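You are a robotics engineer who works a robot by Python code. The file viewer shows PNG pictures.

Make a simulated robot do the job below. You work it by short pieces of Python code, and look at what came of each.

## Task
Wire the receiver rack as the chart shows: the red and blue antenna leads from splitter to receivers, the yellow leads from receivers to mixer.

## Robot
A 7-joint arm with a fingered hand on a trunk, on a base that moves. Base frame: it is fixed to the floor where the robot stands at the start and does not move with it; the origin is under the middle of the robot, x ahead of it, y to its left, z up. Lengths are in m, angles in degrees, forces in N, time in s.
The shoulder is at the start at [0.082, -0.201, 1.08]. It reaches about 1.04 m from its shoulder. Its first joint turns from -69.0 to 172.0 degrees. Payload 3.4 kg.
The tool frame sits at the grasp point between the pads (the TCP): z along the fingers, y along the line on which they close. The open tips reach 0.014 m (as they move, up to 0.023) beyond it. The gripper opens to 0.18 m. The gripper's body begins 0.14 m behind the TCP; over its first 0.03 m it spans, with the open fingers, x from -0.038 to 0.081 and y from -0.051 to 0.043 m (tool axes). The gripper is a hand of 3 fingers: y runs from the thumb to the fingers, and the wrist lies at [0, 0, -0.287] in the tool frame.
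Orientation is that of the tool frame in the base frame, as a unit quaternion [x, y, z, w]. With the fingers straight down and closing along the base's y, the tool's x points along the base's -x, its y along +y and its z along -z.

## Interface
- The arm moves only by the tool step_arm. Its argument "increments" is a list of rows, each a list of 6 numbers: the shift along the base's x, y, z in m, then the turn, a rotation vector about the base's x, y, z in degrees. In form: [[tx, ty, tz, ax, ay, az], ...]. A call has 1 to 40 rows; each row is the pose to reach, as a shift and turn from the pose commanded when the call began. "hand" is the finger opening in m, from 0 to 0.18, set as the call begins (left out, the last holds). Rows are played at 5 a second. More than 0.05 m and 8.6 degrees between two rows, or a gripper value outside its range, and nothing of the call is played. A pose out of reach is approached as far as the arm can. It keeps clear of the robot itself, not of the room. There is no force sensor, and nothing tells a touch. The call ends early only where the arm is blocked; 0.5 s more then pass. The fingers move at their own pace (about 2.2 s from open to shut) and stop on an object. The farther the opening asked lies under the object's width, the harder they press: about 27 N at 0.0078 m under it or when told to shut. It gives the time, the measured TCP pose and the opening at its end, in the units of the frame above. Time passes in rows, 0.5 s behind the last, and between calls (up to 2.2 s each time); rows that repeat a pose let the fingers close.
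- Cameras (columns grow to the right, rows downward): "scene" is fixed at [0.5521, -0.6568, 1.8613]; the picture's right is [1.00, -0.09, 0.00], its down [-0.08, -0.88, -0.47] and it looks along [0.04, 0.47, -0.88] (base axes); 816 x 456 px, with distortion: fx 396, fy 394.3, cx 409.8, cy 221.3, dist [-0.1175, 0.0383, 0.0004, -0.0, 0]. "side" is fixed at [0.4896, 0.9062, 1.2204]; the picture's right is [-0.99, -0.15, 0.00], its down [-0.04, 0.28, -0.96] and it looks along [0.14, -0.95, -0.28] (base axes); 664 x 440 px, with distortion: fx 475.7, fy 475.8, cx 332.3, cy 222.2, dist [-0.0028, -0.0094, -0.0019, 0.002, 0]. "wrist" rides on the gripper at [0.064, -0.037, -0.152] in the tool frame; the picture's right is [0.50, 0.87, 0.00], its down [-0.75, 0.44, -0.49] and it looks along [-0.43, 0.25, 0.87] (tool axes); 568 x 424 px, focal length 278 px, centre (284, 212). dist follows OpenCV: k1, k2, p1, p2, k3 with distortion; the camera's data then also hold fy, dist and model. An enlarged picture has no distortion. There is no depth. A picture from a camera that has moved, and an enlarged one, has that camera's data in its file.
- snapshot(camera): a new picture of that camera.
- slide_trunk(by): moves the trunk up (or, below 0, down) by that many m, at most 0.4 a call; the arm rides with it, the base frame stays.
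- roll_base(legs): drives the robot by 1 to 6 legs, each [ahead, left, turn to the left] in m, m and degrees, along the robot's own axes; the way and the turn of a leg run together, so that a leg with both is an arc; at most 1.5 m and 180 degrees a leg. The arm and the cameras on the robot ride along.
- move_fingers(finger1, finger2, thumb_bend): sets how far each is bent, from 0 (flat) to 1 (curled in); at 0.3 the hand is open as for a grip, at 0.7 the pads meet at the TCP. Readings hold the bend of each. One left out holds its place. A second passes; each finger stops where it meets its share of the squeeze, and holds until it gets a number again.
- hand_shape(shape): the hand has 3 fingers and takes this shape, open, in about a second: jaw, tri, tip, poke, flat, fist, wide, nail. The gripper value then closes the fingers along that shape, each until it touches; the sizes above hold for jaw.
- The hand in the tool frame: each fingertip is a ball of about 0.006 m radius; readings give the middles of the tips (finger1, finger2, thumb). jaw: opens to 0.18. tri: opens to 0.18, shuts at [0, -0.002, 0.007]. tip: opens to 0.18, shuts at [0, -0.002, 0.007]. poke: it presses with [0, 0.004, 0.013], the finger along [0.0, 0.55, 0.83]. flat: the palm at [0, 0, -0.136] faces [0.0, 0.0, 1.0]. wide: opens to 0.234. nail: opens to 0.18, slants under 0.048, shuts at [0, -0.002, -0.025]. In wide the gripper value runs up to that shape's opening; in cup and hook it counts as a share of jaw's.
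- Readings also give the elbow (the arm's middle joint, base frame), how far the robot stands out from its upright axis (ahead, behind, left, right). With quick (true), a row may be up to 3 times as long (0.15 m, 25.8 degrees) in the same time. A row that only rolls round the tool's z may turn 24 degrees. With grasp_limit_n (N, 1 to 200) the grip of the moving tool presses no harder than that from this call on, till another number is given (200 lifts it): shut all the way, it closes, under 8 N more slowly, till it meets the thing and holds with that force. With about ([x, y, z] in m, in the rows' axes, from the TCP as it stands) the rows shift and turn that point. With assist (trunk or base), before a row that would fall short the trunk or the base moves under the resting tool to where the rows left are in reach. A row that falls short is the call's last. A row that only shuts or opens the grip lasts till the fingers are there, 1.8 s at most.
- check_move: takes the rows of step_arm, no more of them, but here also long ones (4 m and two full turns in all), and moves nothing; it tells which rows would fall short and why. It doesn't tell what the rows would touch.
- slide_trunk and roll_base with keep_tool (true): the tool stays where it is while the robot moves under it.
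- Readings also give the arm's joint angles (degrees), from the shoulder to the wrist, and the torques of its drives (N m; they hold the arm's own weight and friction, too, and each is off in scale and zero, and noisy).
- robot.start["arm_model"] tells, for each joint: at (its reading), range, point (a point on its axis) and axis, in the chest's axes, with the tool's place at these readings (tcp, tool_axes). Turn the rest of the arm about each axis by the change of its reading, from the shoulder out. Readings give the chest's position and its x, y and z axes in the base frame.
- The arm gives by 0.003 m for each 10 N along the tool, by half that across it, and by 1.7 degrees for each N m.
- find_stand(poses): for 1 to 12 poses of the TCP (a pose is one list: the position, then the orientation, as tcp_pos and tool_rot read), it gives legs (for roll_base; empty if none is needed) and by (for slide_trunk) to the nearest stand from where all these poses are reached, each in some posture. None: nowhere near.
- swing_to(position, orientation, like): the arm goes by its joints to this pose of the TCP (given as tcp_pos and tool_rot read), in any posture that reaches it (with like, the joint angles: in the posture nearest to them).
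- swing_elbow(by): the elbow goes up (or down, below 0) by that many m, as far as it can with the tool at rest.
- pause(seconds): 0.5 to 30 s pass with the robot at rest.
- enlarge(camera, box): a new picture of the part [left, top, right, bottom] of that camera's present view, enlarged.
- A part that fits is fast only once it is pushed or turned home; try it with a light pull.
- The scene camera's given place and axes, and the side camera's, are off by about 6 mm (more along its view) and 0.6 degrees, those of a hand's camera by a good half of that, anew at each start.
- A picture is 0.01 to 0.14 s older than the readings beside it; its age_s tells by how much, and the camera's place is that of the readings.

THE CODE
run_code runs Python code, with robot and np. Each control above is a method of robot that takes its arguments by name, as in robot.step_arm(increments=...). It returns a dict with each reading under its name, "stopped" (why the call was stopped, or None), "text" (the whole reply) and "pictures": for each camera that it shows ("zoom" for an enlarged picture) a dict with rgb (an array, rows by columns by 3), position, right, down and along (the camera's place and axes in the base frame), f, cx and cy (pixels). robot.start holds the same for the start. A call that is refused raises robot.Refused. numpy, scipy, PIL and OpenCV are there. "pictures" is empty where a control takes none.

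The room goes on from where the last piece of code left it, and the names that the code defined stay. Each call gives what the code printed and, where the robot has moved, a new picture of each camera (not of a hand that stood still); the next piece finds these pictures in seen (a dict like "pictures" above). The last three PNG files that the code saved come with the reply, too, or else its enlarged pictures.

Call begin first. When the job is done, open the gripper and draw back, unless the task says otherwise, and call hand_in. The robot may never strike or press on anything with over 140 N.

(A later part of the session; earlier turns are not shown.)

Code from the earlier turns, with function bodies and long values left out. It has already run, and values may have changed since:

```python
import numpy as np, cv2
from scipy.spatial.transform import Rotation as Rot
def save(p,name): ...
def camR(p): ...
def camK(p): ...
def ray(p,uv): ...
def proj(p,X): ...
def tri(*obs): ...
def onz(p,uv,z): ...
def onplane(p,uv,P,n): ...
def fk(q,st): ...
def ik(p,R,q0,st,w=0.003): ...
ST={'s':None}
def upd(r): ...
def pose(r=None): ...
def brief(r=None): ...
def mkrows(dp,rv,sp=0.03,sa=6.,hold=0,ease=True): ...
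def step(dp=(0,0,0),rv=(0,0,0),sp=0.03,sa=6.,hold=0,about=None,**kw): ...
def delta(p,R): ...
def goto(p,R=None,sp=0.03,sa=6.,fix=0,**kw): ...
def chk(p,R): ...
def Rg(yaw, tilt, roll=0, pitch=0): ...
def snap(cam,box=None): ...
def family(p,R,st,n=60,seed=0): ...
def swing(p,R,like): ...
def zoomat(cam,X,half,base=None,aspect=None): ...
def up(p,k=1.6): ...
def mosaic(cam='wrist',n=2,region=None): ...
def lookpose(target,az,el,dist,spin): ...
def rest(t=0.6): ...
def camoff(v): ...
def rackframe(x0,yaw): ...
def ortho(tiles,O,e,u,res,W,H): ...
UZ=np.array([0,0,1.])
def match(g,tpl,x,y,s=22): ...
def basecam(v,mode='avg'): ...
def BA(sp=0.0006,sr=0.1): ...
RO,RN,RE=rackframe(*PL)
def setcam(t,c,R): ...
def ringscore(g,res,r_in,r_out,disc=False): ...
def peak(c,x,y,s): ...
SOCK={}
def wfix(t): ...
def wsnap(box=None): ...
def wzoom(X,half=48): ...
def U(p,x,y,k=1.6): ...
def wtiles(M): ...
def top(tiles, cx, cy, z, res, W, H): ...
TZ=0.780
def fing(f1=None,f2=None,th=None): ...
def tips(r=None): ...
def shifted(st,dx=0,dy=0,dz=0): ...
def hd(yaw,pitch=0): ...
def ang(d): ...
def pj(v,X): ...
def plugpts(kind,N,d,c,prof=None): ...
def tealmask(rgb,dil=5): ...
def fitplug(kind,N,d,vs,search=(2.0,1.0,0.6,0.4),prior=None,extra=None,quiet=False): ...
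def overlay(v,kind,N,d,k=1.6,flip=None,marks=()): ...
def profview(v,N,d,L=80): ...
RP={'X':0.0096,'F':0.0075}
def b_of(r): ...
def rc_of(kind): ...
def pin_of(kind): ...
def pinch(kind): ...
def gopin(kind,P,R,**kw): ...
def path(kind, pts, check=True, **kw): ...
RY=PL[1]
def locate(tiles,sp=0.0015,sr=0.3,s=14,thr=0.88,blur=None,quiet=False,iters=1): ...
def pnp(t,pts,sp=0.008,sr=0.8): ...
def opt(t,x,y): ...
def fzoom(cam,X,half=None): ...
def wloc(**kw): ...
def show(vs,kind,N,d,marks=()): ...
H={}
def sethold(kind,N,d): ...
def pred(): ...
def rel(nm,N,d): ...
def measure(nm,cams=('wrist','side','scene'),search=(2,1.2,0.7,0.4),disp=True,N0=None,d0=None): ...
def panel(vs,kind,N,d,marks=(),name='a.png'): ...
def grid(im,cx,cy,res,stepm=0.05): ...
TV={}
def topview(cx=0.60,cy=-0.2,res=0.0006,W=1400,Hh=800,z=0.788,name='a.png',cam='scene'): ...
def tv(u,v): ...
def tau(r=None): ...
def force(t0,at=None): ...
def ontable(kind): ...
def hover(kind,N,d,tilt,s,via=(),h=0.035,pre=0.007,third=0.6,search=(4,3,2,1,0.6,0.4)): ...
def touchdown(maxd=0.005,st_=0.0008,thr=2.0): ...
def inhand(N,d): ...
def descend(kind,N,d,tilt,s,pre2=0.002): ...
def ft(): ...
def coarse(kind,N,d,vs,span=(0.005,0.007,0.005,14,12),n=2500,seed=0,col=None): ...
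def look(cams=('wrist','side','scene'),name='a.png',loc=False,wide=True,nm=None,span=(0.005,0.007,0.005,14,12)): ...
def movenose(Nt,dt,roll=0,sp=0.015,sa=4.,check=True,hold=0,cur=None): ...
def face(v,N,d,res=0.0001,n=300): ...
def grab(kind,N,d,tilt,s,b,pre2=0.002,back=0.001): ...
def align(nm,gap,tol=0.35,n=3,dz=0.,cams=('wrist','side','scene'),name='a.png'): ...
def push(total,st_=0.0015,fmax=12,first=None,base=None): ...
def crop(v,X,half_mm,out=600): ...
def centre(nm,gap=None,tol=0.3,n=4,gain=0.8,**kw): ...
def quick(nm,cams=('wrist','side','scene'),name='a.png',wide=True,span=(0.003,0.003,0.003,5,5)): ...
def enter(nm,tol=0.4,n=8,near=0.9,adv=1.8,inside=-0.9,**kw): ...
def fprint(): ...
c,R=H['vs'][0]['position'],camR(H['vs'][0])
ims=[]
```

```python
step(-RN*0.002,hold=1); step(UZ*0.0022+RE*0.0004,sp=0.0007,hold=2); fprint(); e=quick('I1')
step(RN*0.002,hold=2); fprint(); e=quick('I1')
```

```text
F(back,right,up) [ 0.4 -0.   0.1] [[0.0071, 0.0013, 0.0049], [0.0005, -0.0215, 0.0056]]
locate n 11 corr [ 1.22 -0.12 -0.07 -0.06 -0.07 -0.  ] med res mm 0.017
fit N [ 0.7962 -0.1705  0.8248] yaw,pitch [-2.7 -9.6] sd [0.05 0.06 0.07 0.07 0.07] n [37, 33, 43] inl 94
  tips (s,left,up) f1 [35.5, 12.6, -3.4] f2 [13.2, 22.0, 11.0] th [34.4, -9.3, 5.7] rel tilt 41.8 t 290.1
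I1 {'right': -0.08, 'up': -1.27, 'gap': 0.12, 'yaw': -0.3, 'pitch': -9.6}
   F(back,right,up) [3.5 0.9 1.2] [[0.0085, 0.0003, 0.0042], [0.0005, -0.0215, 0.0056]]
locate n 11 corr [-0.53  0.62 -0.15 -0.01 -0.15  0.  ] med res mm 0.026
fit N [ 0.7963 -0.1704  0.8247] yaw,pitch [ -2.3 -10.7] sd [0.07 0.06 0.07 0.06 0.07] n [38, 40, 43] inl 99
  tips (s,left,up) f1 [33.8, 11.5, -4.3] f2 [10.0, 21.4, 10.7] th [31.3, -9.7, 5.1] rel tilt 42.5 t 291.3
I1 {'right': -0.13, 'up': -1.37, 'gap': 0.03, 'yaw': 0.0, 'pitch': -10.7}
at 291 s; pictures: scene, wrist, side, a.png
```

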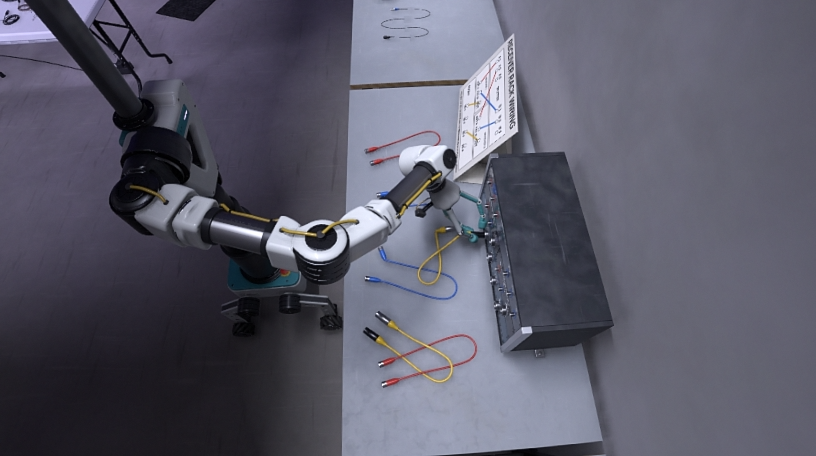

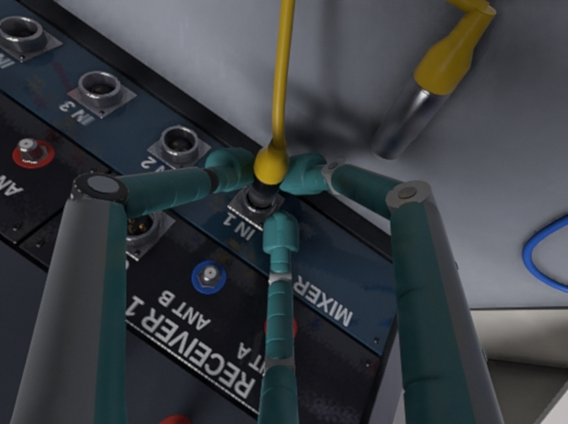

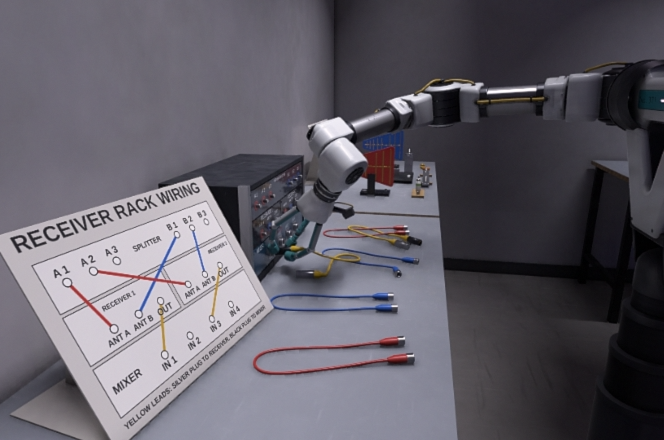

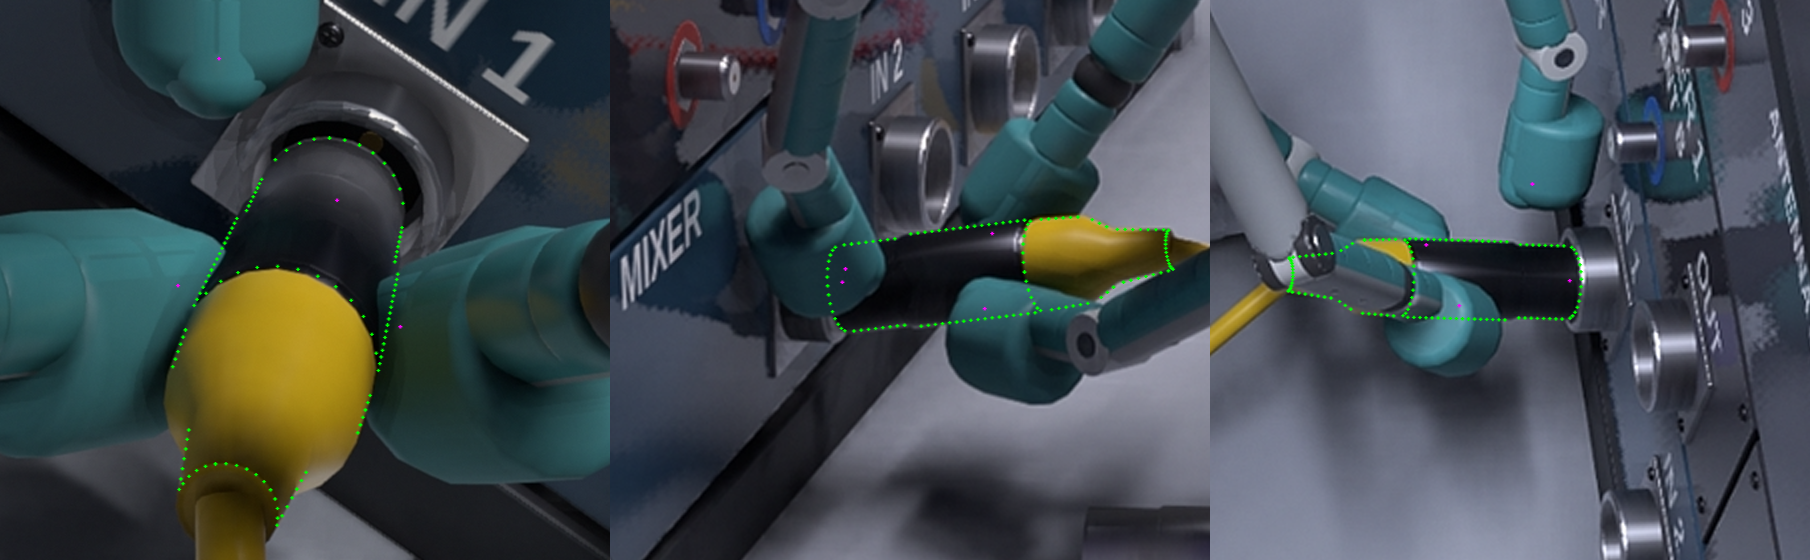

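```python
step(-RN*0.0028,hold=2); fprint(); e=quick('I1')
for i in range(3):
    step(UZ*0.0009+RN*(e['gap']-0.5)*1e-3*0.7-RE*e['right']*0.7e-3,hold=2); fprint(); e=quick('I1')
```

```text
F(back,right,up) [-0.7 -0.4 -0.8] [[0.0072, 0.0012, 0.0048], [0.0005, -0.0215, 0.0056]]
locate n 11 corr [-0.25  0.67  0.49 -0.04 -0.06  0.02] med res mm 0.018
fit N [ 0.7961 -0.1706  0.8265] yaw,pitch [-2.7 -7.7] sd [0.04 0.06 0.07 0.06 0.07] n [40, 31, 45] inl 99
  tips (s,left,up) f1 [33.9, 12.0, -4.8] f2 [10.9, 21.5, 8.8] th [32.3, -9.8, 4.2] rel tilt 40.0 t 292.7
I1 {'right': 0.04, 'up': 0.35, 'gap': 0.22, 'yaw': -0.3, 'pitch': -7.7}
   F(back,right,up) [-0.2 -0.2  0.1] [[0.0072, 0.0012, 0.0048], [0.0005, -0.0215, 0.0056]]
locate n 11 corr [-0.23  0.65  0.44 -0.04 -0.05  0.02] med res mm 0.016
fit N [ 0.7961 -0.1705  0.8265] yaw,pitch [-2.6 -7.5] sd [0.05 0.05 0.06 0.05 0.06] n [47, 29, 41] inl 104
  tips (s,left,up) f1 [33.9, 12.0, -4.8] f2 [10.9, 21.4, 8.8] th [32.3, -9.8, 4.2] rel tilt 39.9 t 293.8
I1 {'right': -0.01, 'up': 0.39, 'gap': 0.25, 'yaw': -0.2, 'pitch': -7.5}
   F(back,right,up) [-0.   0.2  0.2] [[0.0072, 0.0012, 0.0048], [0.0005, -0.0215, 0.0056]]
locate n 11 corr [ 1.35  0.07 -0.84 -0.01 -0.07  0.01] med res mm 0.014
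fit N [ 0.7958 -0.1709  0.8264] yaw,pitch [-3.  -9.7] sd [0.07 0.05 0.06 0.06 0.07] n [41, 26, 42] inl 88
  tips (s,left,up) f1 [36.3, 12.4, -3.9] f2 [13.8, 22.0, 10.5] th [34.8, -9.4, 5.2] rel tilt 42.0 t 295.2
I1 {'right': 0.33, 'up': 0.25, 'gap': 0.53, 'yaw': -0.6, 'pitch': -9.7}
   F(back,right,up) [ 0.1 -0.  -0.4] [[0.0072, 0.0012, 0.0048], [0.0005, -0.0215, 0.0056]]
locate n 11 corr [ 1.36  0.04 -0.78 -0.01 -0.06  0.01] med res mm 0.012
fit N [ 0.7953 -0.1708  0.8266] yaw,pitch [ -3.2 -10.3] sd [0.09 0.05 0.07 0.09 0.1 ] n [36, 31, 32] inl 82
  tips (s,left,up) f1 [35.7, 12.6, -4.0] f2 [13.5, 22.2, 10.6] th [34.3, -9.3, 5.1] rel tilt 42.7 t 296.4
I1 {'right': 0.29, 'up': 0.46, 'gap': 1.02, 'yaw': -0.9, 'pitch': -10.3}
at 296 s; pictures: scene, wrist, side, a.png
```

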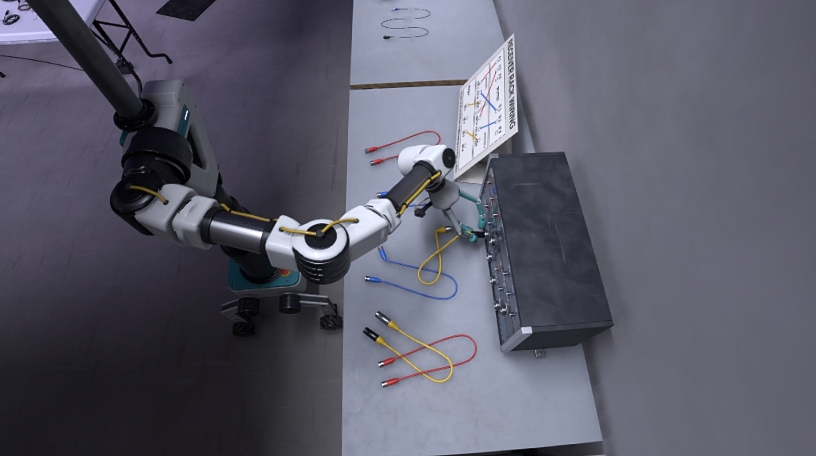

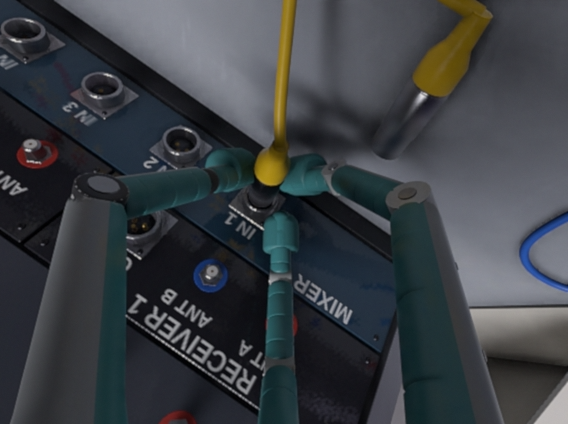

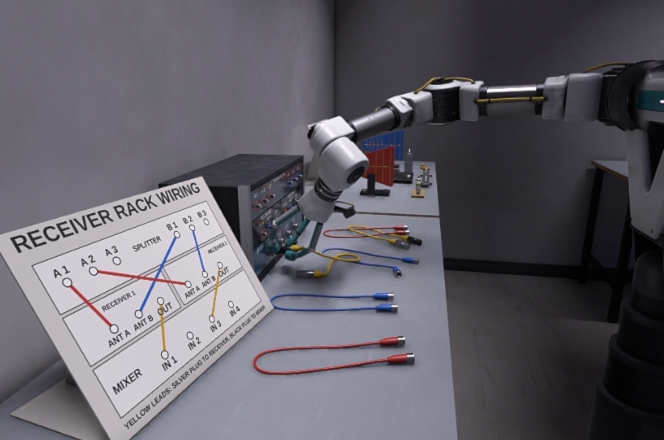

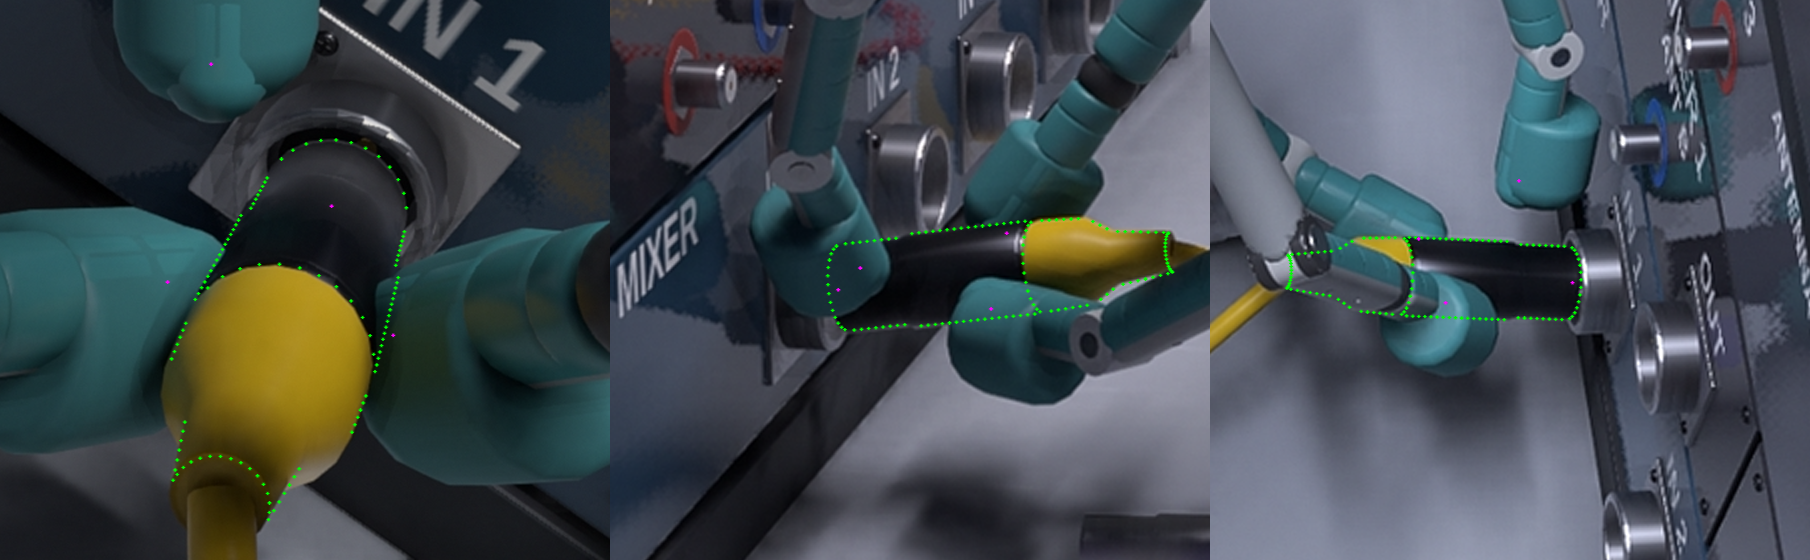

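```python
step(RN*0.0025,hold=2); fprint(); e=quick('I1')
def turn_nose(dpitch,dyaw,dp,sa=1.5):
    N,d=H['last'];rv=RE*dpitch+UZ*dyaw
    return step(dp,rv,sp=0.001,sa=sa,hold=2,about=N-pose()[0])
turn_nose(4,0,RN*0.001); fprint(); e=quick('I1')
turn_nose(3.5,0,RN*0.0015); fprint(); e=quick('I1')
```

```text
F(back,right,up) [3.4 0.1 0.7] [[0.0072, 0.0012, 0.0048], [0.0005, -0.0215, 0.0056]]
locate n 11 corr [ 0.11  0.47 -0.82 -0.07 -0.04 -0.01] med res mm 0.017
fit N [ 0.7955 -0.1708  0.8265] yaw,pitch [ -4.1 -11.3] sd [0.07 0.06 0.06 0.07 0.09] n [45, 25, 37] inl 83
  tips (s,left,up) f1 [33.9, 11.9, -2.7] f2 [12.0, 21.8, 12.2] th [32.3, -9.9, 6.5] rel tilt 43.6 t 297.6
I1 {'right': 0.28, 'up': 0.38, 'gap': 0.83, 'yaw': -1.7, 'pitch': -11.3}
   F(back,right,up) [ 4.7 -0.2  0.8] [[0.0072, 0.0012, 0.0048], [0.0005, -0.0215, 0.0056]]
locate n 12 corr [ 0.45 -0.22  0.26 -0.01 -0.05 -0.  ] med res mm 0.016
fit N [ 0.796  -0.1709  0.8265] yaw,pitch [-5.1 -7. ] sd [0.07 0.05 0.06 0.07 0.08] n [42, 33, 43] inl 97
  tips (s,left,up) f1 [34.6, 12.9, -3.8] f2 [12.8, 23.3, 11.0] th [32.6, -8.8, 5.3] rel tilt 43.8 t 299.6
I1 {'right': 0.38, 'up': 0.39, 'gap': 0.31, 'yaw': -2.8, 'pitch': -7.0}
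   F(back,right,up) [ 6.2 -0.3  0.8] [[0.0072, 0.0012, 0.0048], [0.0005, -0.0215, 0.0056]]
locate n 12 corr [ 0.93 -0.47  0.07 -0.03 -0.05  0.05] med res mm 0.026
fit N [ 0.7964 -0.1709  0.8265] yaw,pitch [-5.7 -3.5] sd [0.06 0.08 0.06 0.13 0.09] n [23, 36, 33] inl 78
  tips (s,left,up) f1 [34.7, 12.8, -4.3] f2 [13.0, 23.4, 10.4] th [32.4, -9.0, 4.8] rel tilt 43.7 t 301.6
I1 {'right': 0.4, 'up': 0.42, 'gap': -0.06, 'yaw': -3.3, 'pitch': -3.5}
at 302 s; pictures: scene, wrist, side, a.png
```

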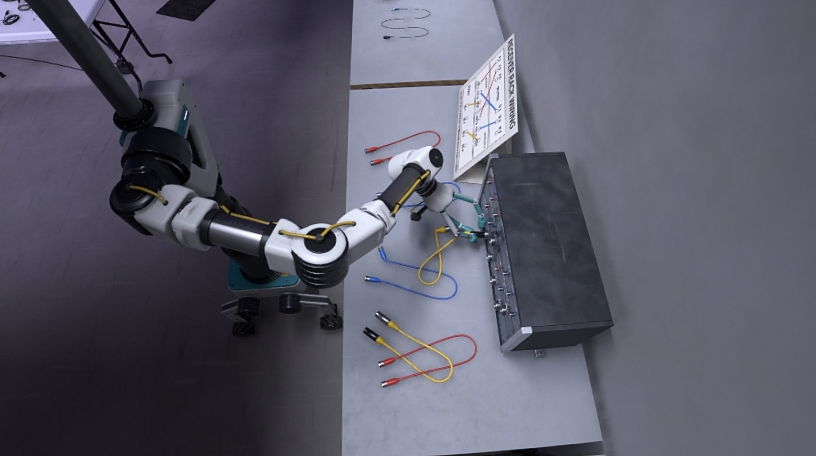

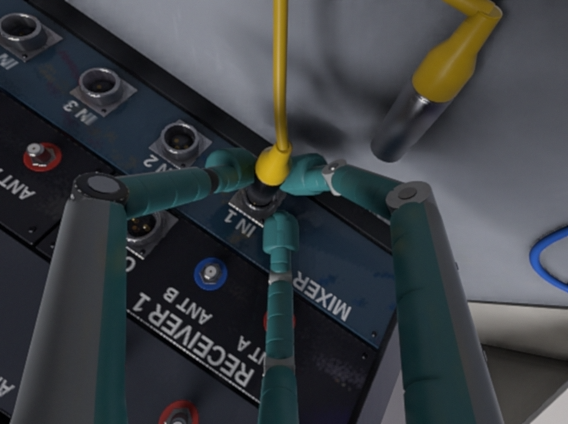

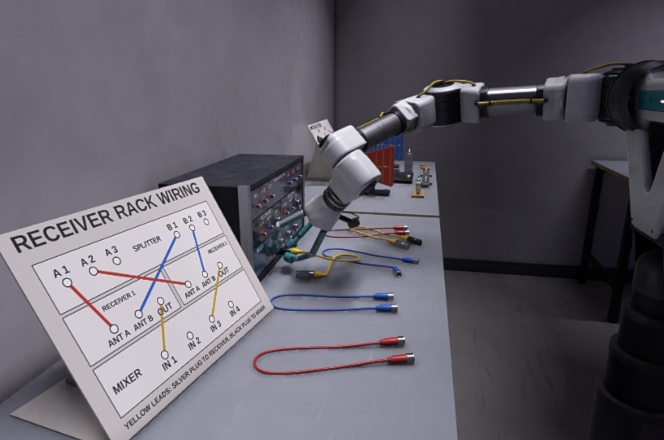

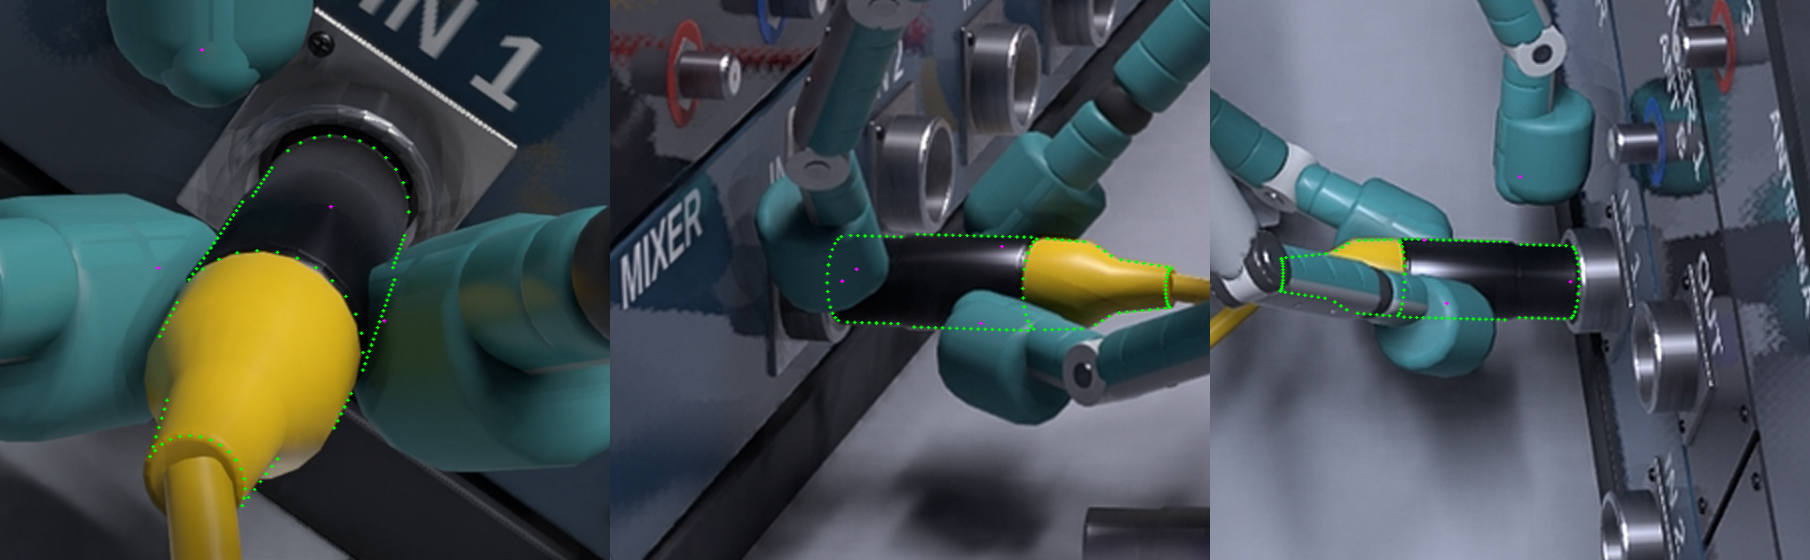

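```python
import io, contextlib
def silent(f,*a,**k):
    b=io.StringIO()
    with contextlib.redirect_stdout(b): r=f(*a,**k)
    H['log']=b.getvalue();return r
def qq(nm,**k):
    e=silent(quick,nm,**k);L=H['log'].split('\n');inl=[l for l in L if l.startswith('fit')][0].split(' n ')[-1]
    print('   ',{a:float(b) for a,b in e.items()},inl,'| s',[l for l in L if 'tips' in l][0].split('f1')[1].split(',')[0]);return e
step(-RN*0.008,sp=0.003,hold=2); sethold('X',SOCK['I1']-RN*0.003,hd(RY-1,-1)); e=qq('I1',span=(0.004,0.003,0.003,6,6))
movenose(SOCK['I1']-RN*0.004,hd(RY),sp=0.004,sa=2,hold=2,cur=H['last']); e=qq('I1')
stroke=e['gap']*1e-3+0.003
POKES=[]
for i,aim in enumerate([(0,0),(0,0),(0.3,-0.1),(0.3,-0.1),(0.1,-0.3)]):
    H['t0']=tau()
    step(RN*stroke,sp=0.0015,hold=2);F=silent(fprint);sethold('X',SOCK['I1']+RN*0.0005,hd(RY));e=qq('I1');print('poke',i,F.round(1));POKES.append(e)
    if e['gap']<-1.5: print('ENTERED');break
    step(-RN*stroke+(RE*(aim[0]-e['right'])+UZ*(aim[1]-e['up']))*1e-3*0.9,sp=0.003,hold=1)
```

```text
{'right': 0.1, 'up': 2.54, 'gap': 4.25, 'yaw': -0.5, 'pitch': -1.2} [31, 31, 39] inl 82 | s  [34.4
    {'right': 0.59, 'up': 0.29, 'gap': 4.26, 'yaw': 0.1, 'pitch': -0.2} [33, 37, 33] inl 89 | s  [34.5
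    {'right': 0.35, 'up': 0.67, 'gap': -0.17, 'yaw': -0.2, 'pitch': 1.0} [34, 34, 33] inl 84 | s  [34.0
poke 0 [ 5.  -0.1  2.2]
    {'right': 0.53, 'up': 0.19, 'gap': -0.09, 'yaw': -0.6, 'pitch': 0.2} [32, 33, 37] inl 87 | s  [34.5
poke 1 [5.8 1.2 2.4]
    {'right': 0.32, 'up': 0.04, 'gap': -0.04, 'yaw': -0.5, 'pitch': -0.2} [39, 36, 30] inl 93 | s  [33.8
poke 2 [6.6 1.2 1.8]
    {'right': -0.3, 'up': -0.33, 'gap': -0.06, 'yaw': 0.2, 'pitch': 0.2} [35, 36, 28] inl 87 | s  [34.0
poke 3 [5.2 1.7 0.5]
    {'right': 0.56, 'up': 0.16, 'gap': -0.26, 'yaw': -1.0, 'pitch': 0.0} [30, 31, 36] inl 85 | s  [34.2
poke 4 [6.7 1.6 2.7]
at 324 s; pictures: scene, wrist, side, a.png
```

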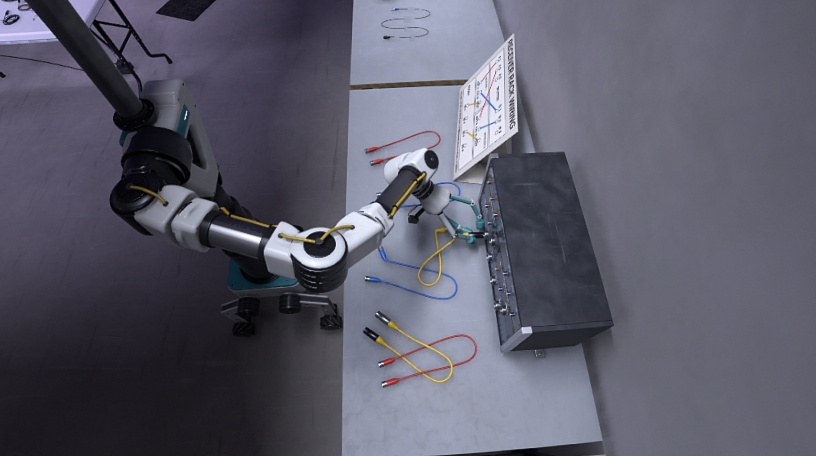

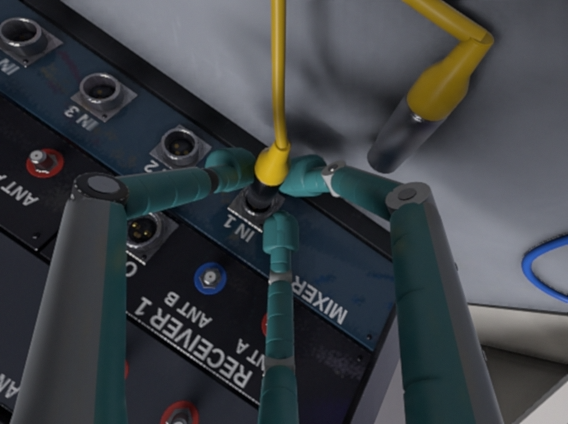

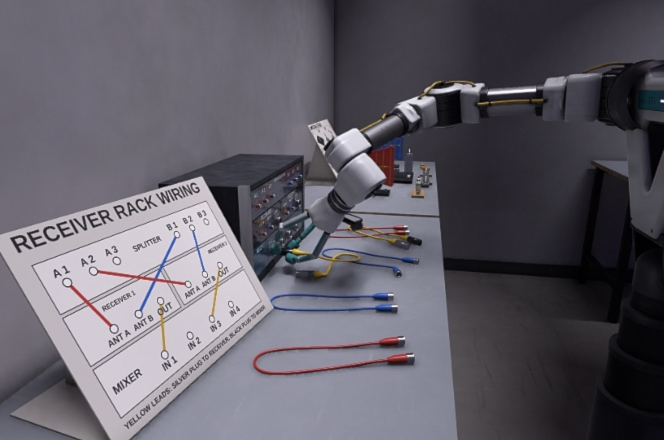

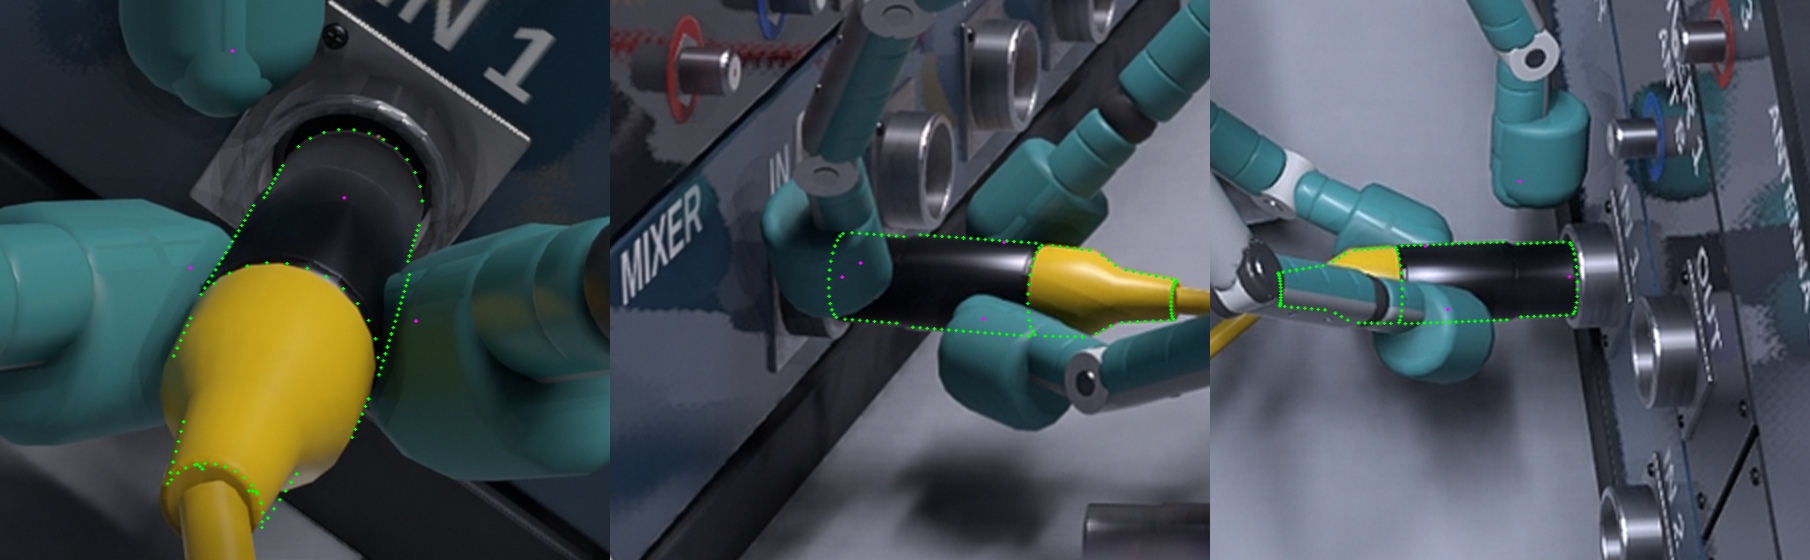

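```python
sethold('X',SOCK['I1']-RN*0.004,hd(RY))
step(-RN*0.03,sp=0.008)
movenose([0.745,-0.195,0.812],hd(5),roll=20,sp=0.008); rest()
N,d=look(cams=('wrist','side'),name=None)
movenose([0.745,-0.195,0.796],hd(5),sp=0.005,cur=(N,d)); H['t0']=tau(); touchdown(0.007,0.001,1.5)
N,d=look(cams=('wrist','side'),name=None)
fing(0.6,0.6,0.6); step([0,0,0.035],sp=0.008); rest()
z=wzoom(N-d*0.035,70); N,d=coarse('X',N,d,[z],span=(0.004,0.012,0.003,15,3)); N,d=fitplug('X',N,d,[z],extra=ontable('X'))
save(overlay(z,'X',N,d,k=1.3),'a.png')
```

```text
fit N [ 0.7432 -0.1937  0.811 ] yaw,pitch [3.4 0.9] sd [0.07 0.06 0.09 0.07 0.13] n [43, 21] inl 60
  tips (s,left,up) f1 [34.2, 12.1, 1.5] f2 [13.0, 17.1, 17.0] th [33.4, -11.3, 2.0] rel tilt 40.3 t 328.5
down 1.0 F [-1.1 -0.9  1.7] tips h [16.5 31.1 16.1]
fit N [ 0.7449 -0.1931  0.7907] yaw,pitch [ 5.6 -5.2] sd [0.08 0.06 0.09 0.06 0.11] n [24, 28] inl 47
  tips (s,left,up) f1 [33.2, 11.4, 2.8] f2 [13.8, 16.6, 19.2] th [33.3, -11.4, 2.4] rel tilt 45.1 t 330.6
fit N [ 0.7389 -0.2015  0.7903] yaw,pitch [-18.4  -2.5] sd [0.32 0.06 0.2  0.11 0.17] n [72] inl 76
at 334 s; pictures: scene, wrist, side, a.png
```

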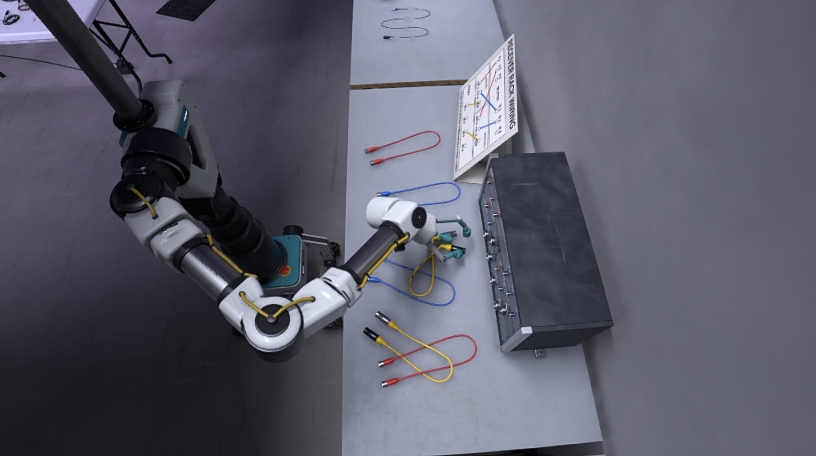

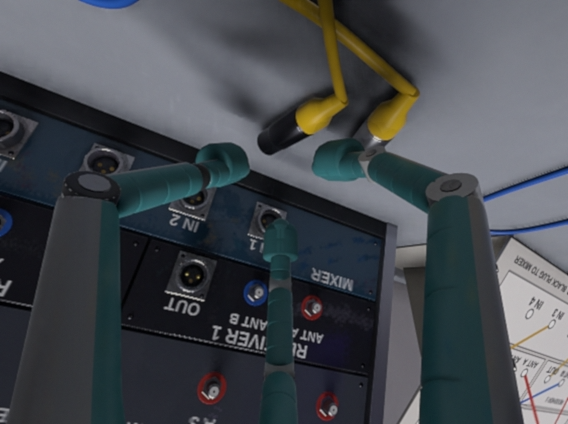

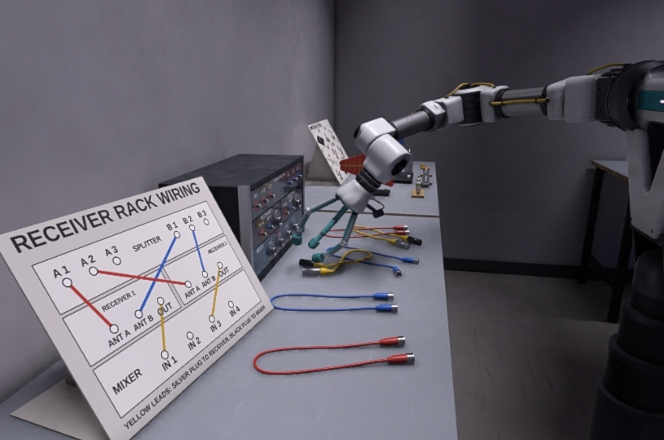

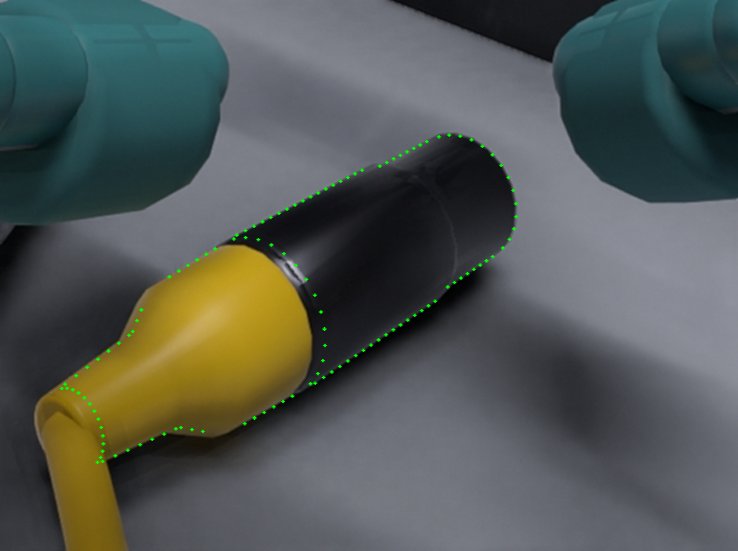

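```python
RP['XN']=0.0056
def descend2(kind,P,R,pre,pre2,third,back=0.0007):
    b=b_of(rc_of(kind)+pre);fing(b,third,b)
    P=np.array(P);P[2]=TZ+0.013
    c=chk(P-R@pin_of(kind),R).split('\n')[0]
    if 'every row' not in c: print(c);return False
    gopin(kind,P+[0,0,0.022],R,sp=0.012,fix=1);gopin(kind,P,R,sp=0.005)
    b=b_of(rc_of(kind)+pre2);fing(b,None,b)
    h=tips()[[0,2],2].mean()-TZ
    if h>0.010: step([0,0,0.0095-h],hold=1)
    else: rest(0.5)
    touchdown();step([0,0,back],hold=1);ft();return True
R=Rg(-9,45);P=N-d*0.064
if descend2('XN',P,R,0.009,0.003,0.62):
    za=wzoom(P,70)
    fing(0.70,None,0.70); rest(0.8); ft(); sethold('X',N,d)
    step([0,0,0.015],sp=0.005); rest(); ft()
    N,d=look(span=(0.005,0.009,0.006,16,12)); save(up(za),'b.png')
```

```text
down 4.8 F [-2.2 -0.3  5.4] tips h [ 9.2 32.   7.5]
  t 349.5 [0.65, 0.62, 0.69] [[14.6, 9.1, 7.7], [-21.1, 12.0, 6.5], [-0.7, -11.8, 9.2]] pair 25.9 h [ 6.2 29.9  7.1]
  t 351.4 [0.68, 0.62, 0.68] [[7.4, 4.8, 8.8], [-21.1, 12.0, 6.5], [0.4, -12.0, 7.5]] pair 18.2 h [ 8.  29.5  7.3]
  t 353.7 [0.69, 0.62, 0.68] [[6.9, 5.2, 9.8], [-21.1, 12.0, 6.5], [-0.2, -12.5, 9.1]] pair 19.1 h [21.7 43.4 20.3]
fit N [ 0.7483 -0.1901  0.7937] yaw,pitch [-11.4 -13.1] sd [0.15 0.07 0.06 0.11 0.08] n [37, 19, 31] inl 76
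  tips (s,left,up) f1 [68.3, 3.2, -7.8] f2 [56.0, -4.1, 17.5] th [69.5, -15.8, -9.5] rel tilt 57.7 t 353.7
at 354 s; pictures: scene, wrist, side, a.png, b.png
```

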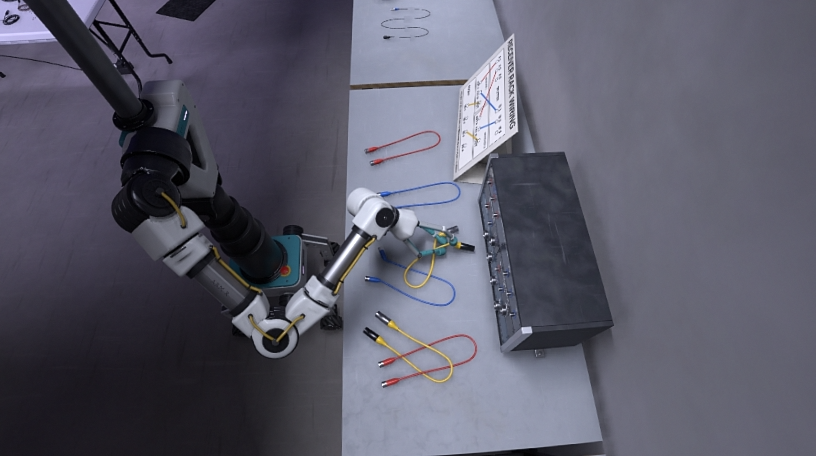

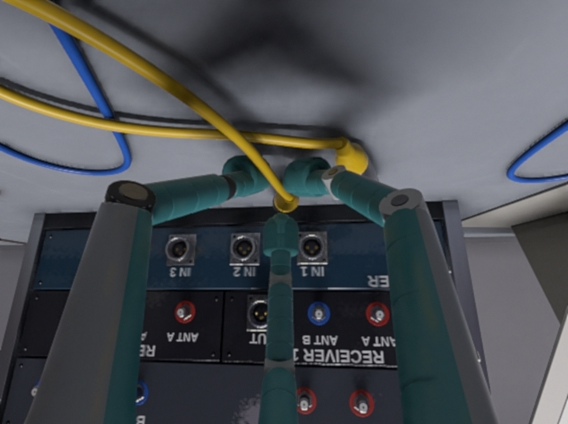

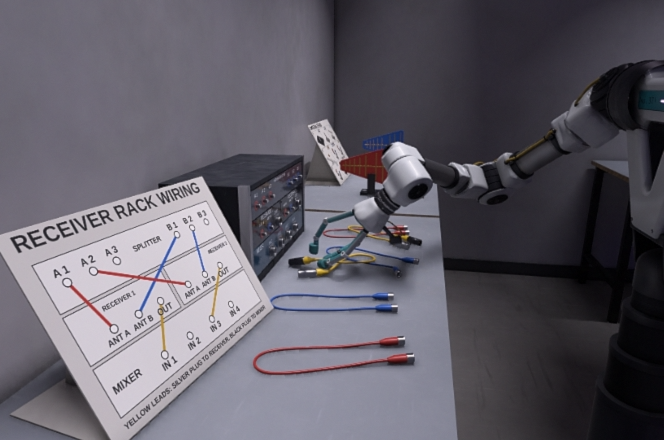

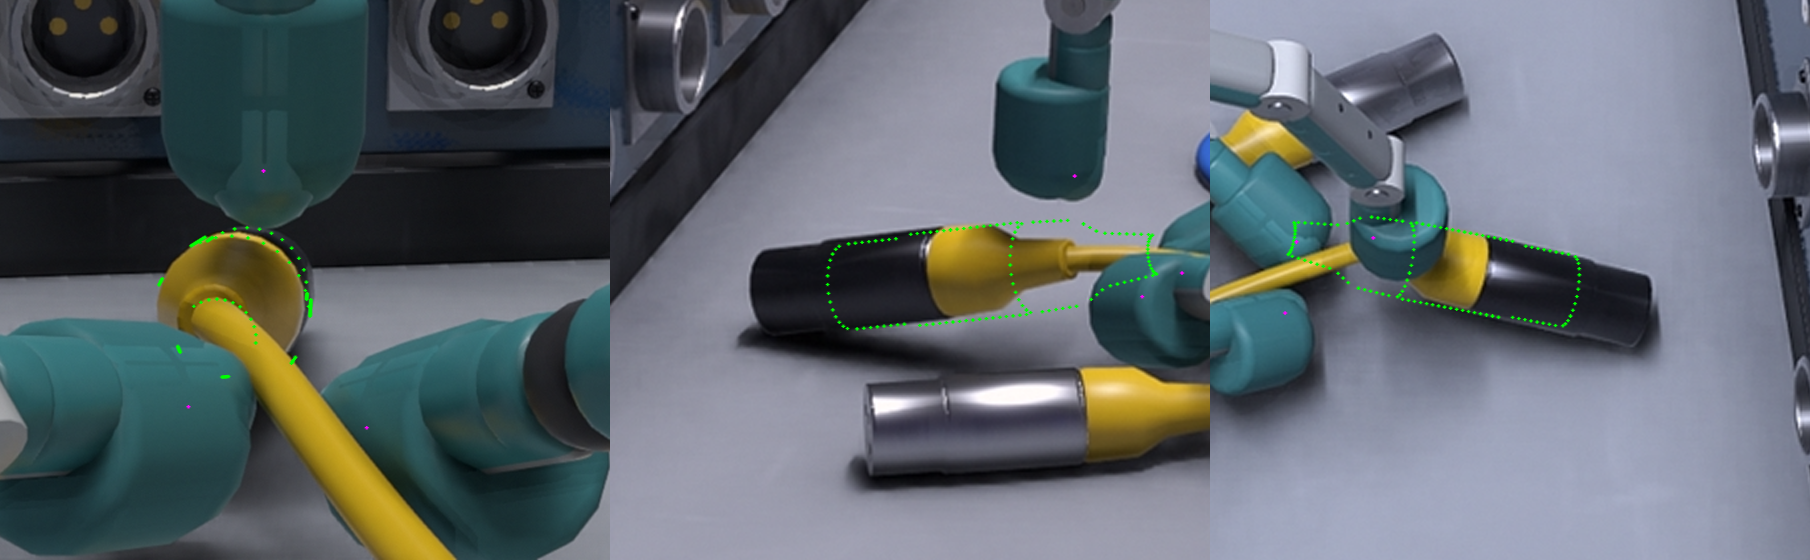

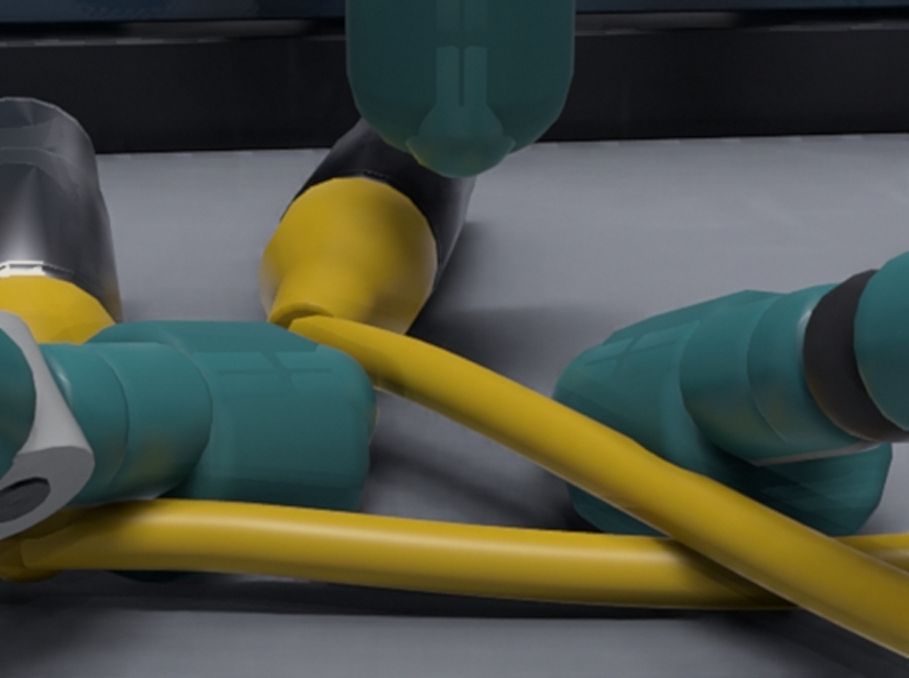

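```python
step([-0.02,0,-0.008],sp=0.005); fing(0.6,0.6,0.6); step([0,0,0.09],sp=0.012)
def Rs(yaw,tilt=0,roll=0):
    return Rot.from_euler('ZXY',[yaw,roll,-tilt],degrees=True).as_matrix()@np.diag([-1.,1,-1])
print(Rs(0,15))
goto([0.70,-0.19,0.90],Rs(0,10),hand=0.06); rest(); brief(); print(ST['s']['shape'],ST['s']['fingertips'])
M=mosaic(); im=top(wtiles(M),0.68,-0.19,0.7896,0.0003,900,700); TV.update(cx=0.68,cy=-0.19,res=0.0003,W=900,H=700,z=0.7896); save(grid(im,0.68,-0.19,0.0003),'a.png')
```

```text
[[-0.9659  0.      0.2588]
 [ 0.      1.      0.    ]
 [-0.2588  0.     -0.9659]]
t 362.4 tcp [0.699, -0.1908, 0.8987] q [68.0, 29.6, -42.0, 73.3, -129.0, 103.7, 115.2] bend [0.57, 0.57, 0.57] stopped None
jaw [[0.0322, 0.0182, 0.0064], [-0.0318, 0.0177, 0.0069], [0.0004, -0.036, 0.0074]]
at 362 s; pictures: scene, wrist, side, a.png
```

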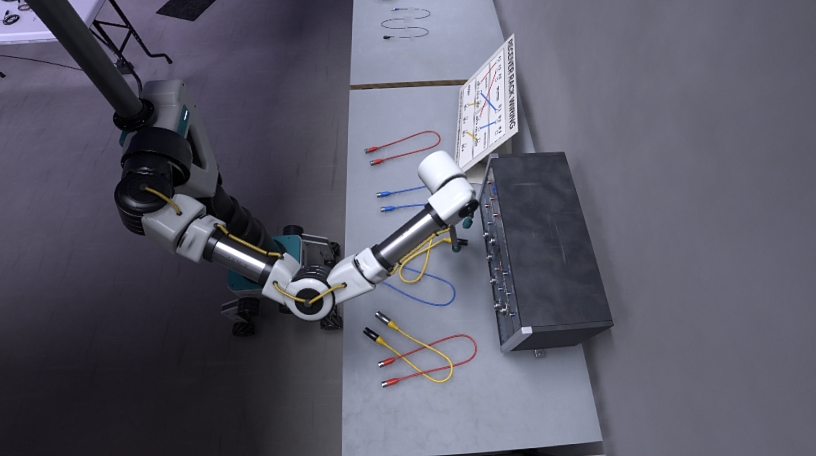

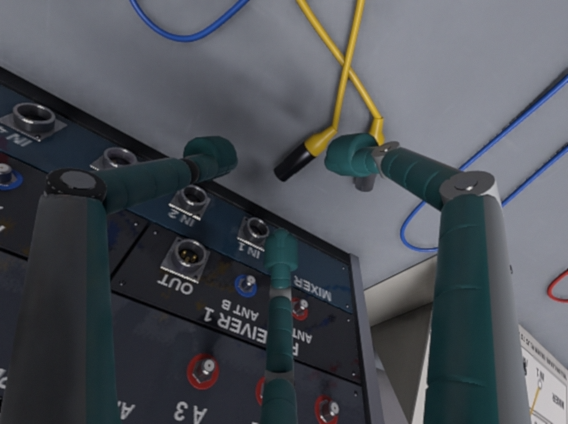

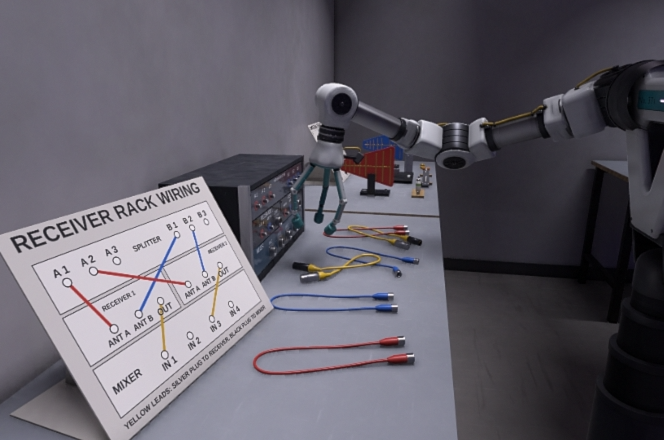

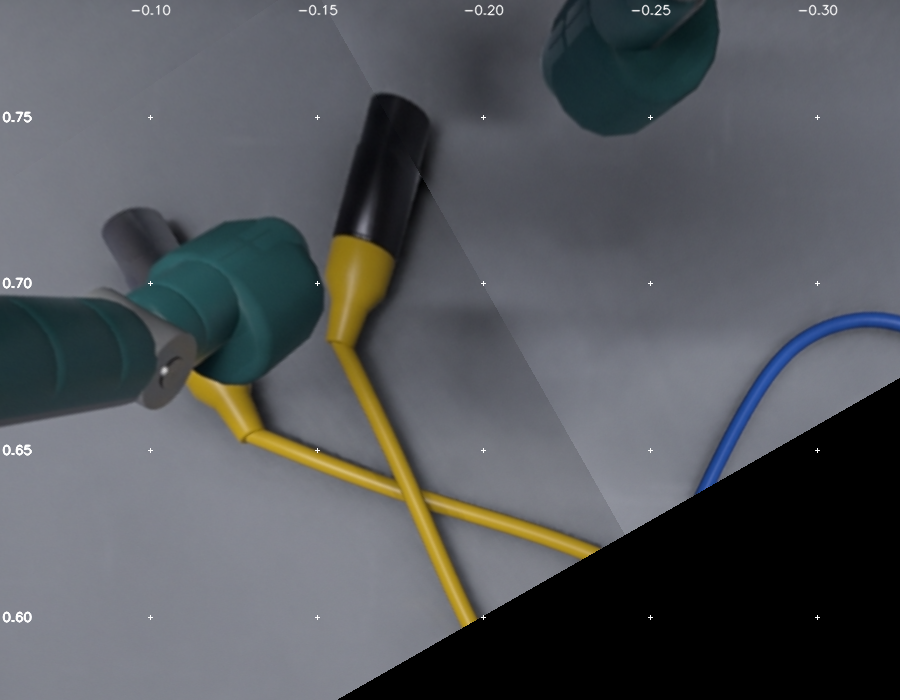

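```python
B=tv(340,342);d=tv(402,105)-B;d/=np.linalg.norm(d);N=B+d*0.072
z=wzoom(N-d*0.035,60);N,d=fitplug('X',N,d,[z],search=(3,2,1,.5),extra=ontable('X'))
def jawpose(N,d,s,tilt,h,yoff=-0.006):
    R=Rs(ang(d)[0],tilt);P=np.array(N)-d*s;P[2]=TZ+h
    return P-R@np.array([0,yoff,0.007]),R
p,R=jawpose(N,d,0.043,8,0.045); print(chk(p,R).split('\n')[0])
goto(p,R,hand=0.042,fix=1); rest()
z=wzoom(N-d*0.035,70);N,d=fitplug('X',N,d,[z],search=(3,2,1,.5),extra=ontable('X'))
p,R=jawpose(N,d,0.043,8,0.0135); goto(p,R,sp=0.006,hold=1); ft(); touchdown(); step([0,0,0.0005],hold=1)
sethold('X',N,d); N,d=look(cams=('wrist','side'),name='a.png')
```

```text
fit N [ 0.7504 -0.1757  0.7914] yaw,pitch [-14.8  -0.3] sd [0.21 0.08 0.32 0.12 0.31] n [88] inl 93
every row is in reach
fit N [ 0.7502 -0.1752  0.7919] yaw,pitch [-15.   -0.2] sd [0.21 0.07 0.25 0.09 0.27] n [87] inl 88
  t 367.3 [0.61, 0.61, 0.6] [[24.0, 14.2, 7.9], [-23.8, 14.4, 7.1], [-0.3, -27.7, 7.6]] pair 48.4 h [ 7.7 15.2 11.5]
down 4.0 F [-0.5  0.6  3.3] tips h [ 7.2 14.  10.3]
fit N [ 0.7511 -0.1739  0.7903] yaw,pitch [-14.7   0.5] sd [0.05 0.05 0.08 0.07 0.15] n [65, 40] inl 96
  tips (s,left,up) f1 [67.2, 20.3, -3.0] f2 [21.0, 20.5, 3.9] th [44.6, -21.4, 0.2] rel tilt 7.5 t 370.3
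at 370 s; pictures: scene, wrist, side, a.png
```

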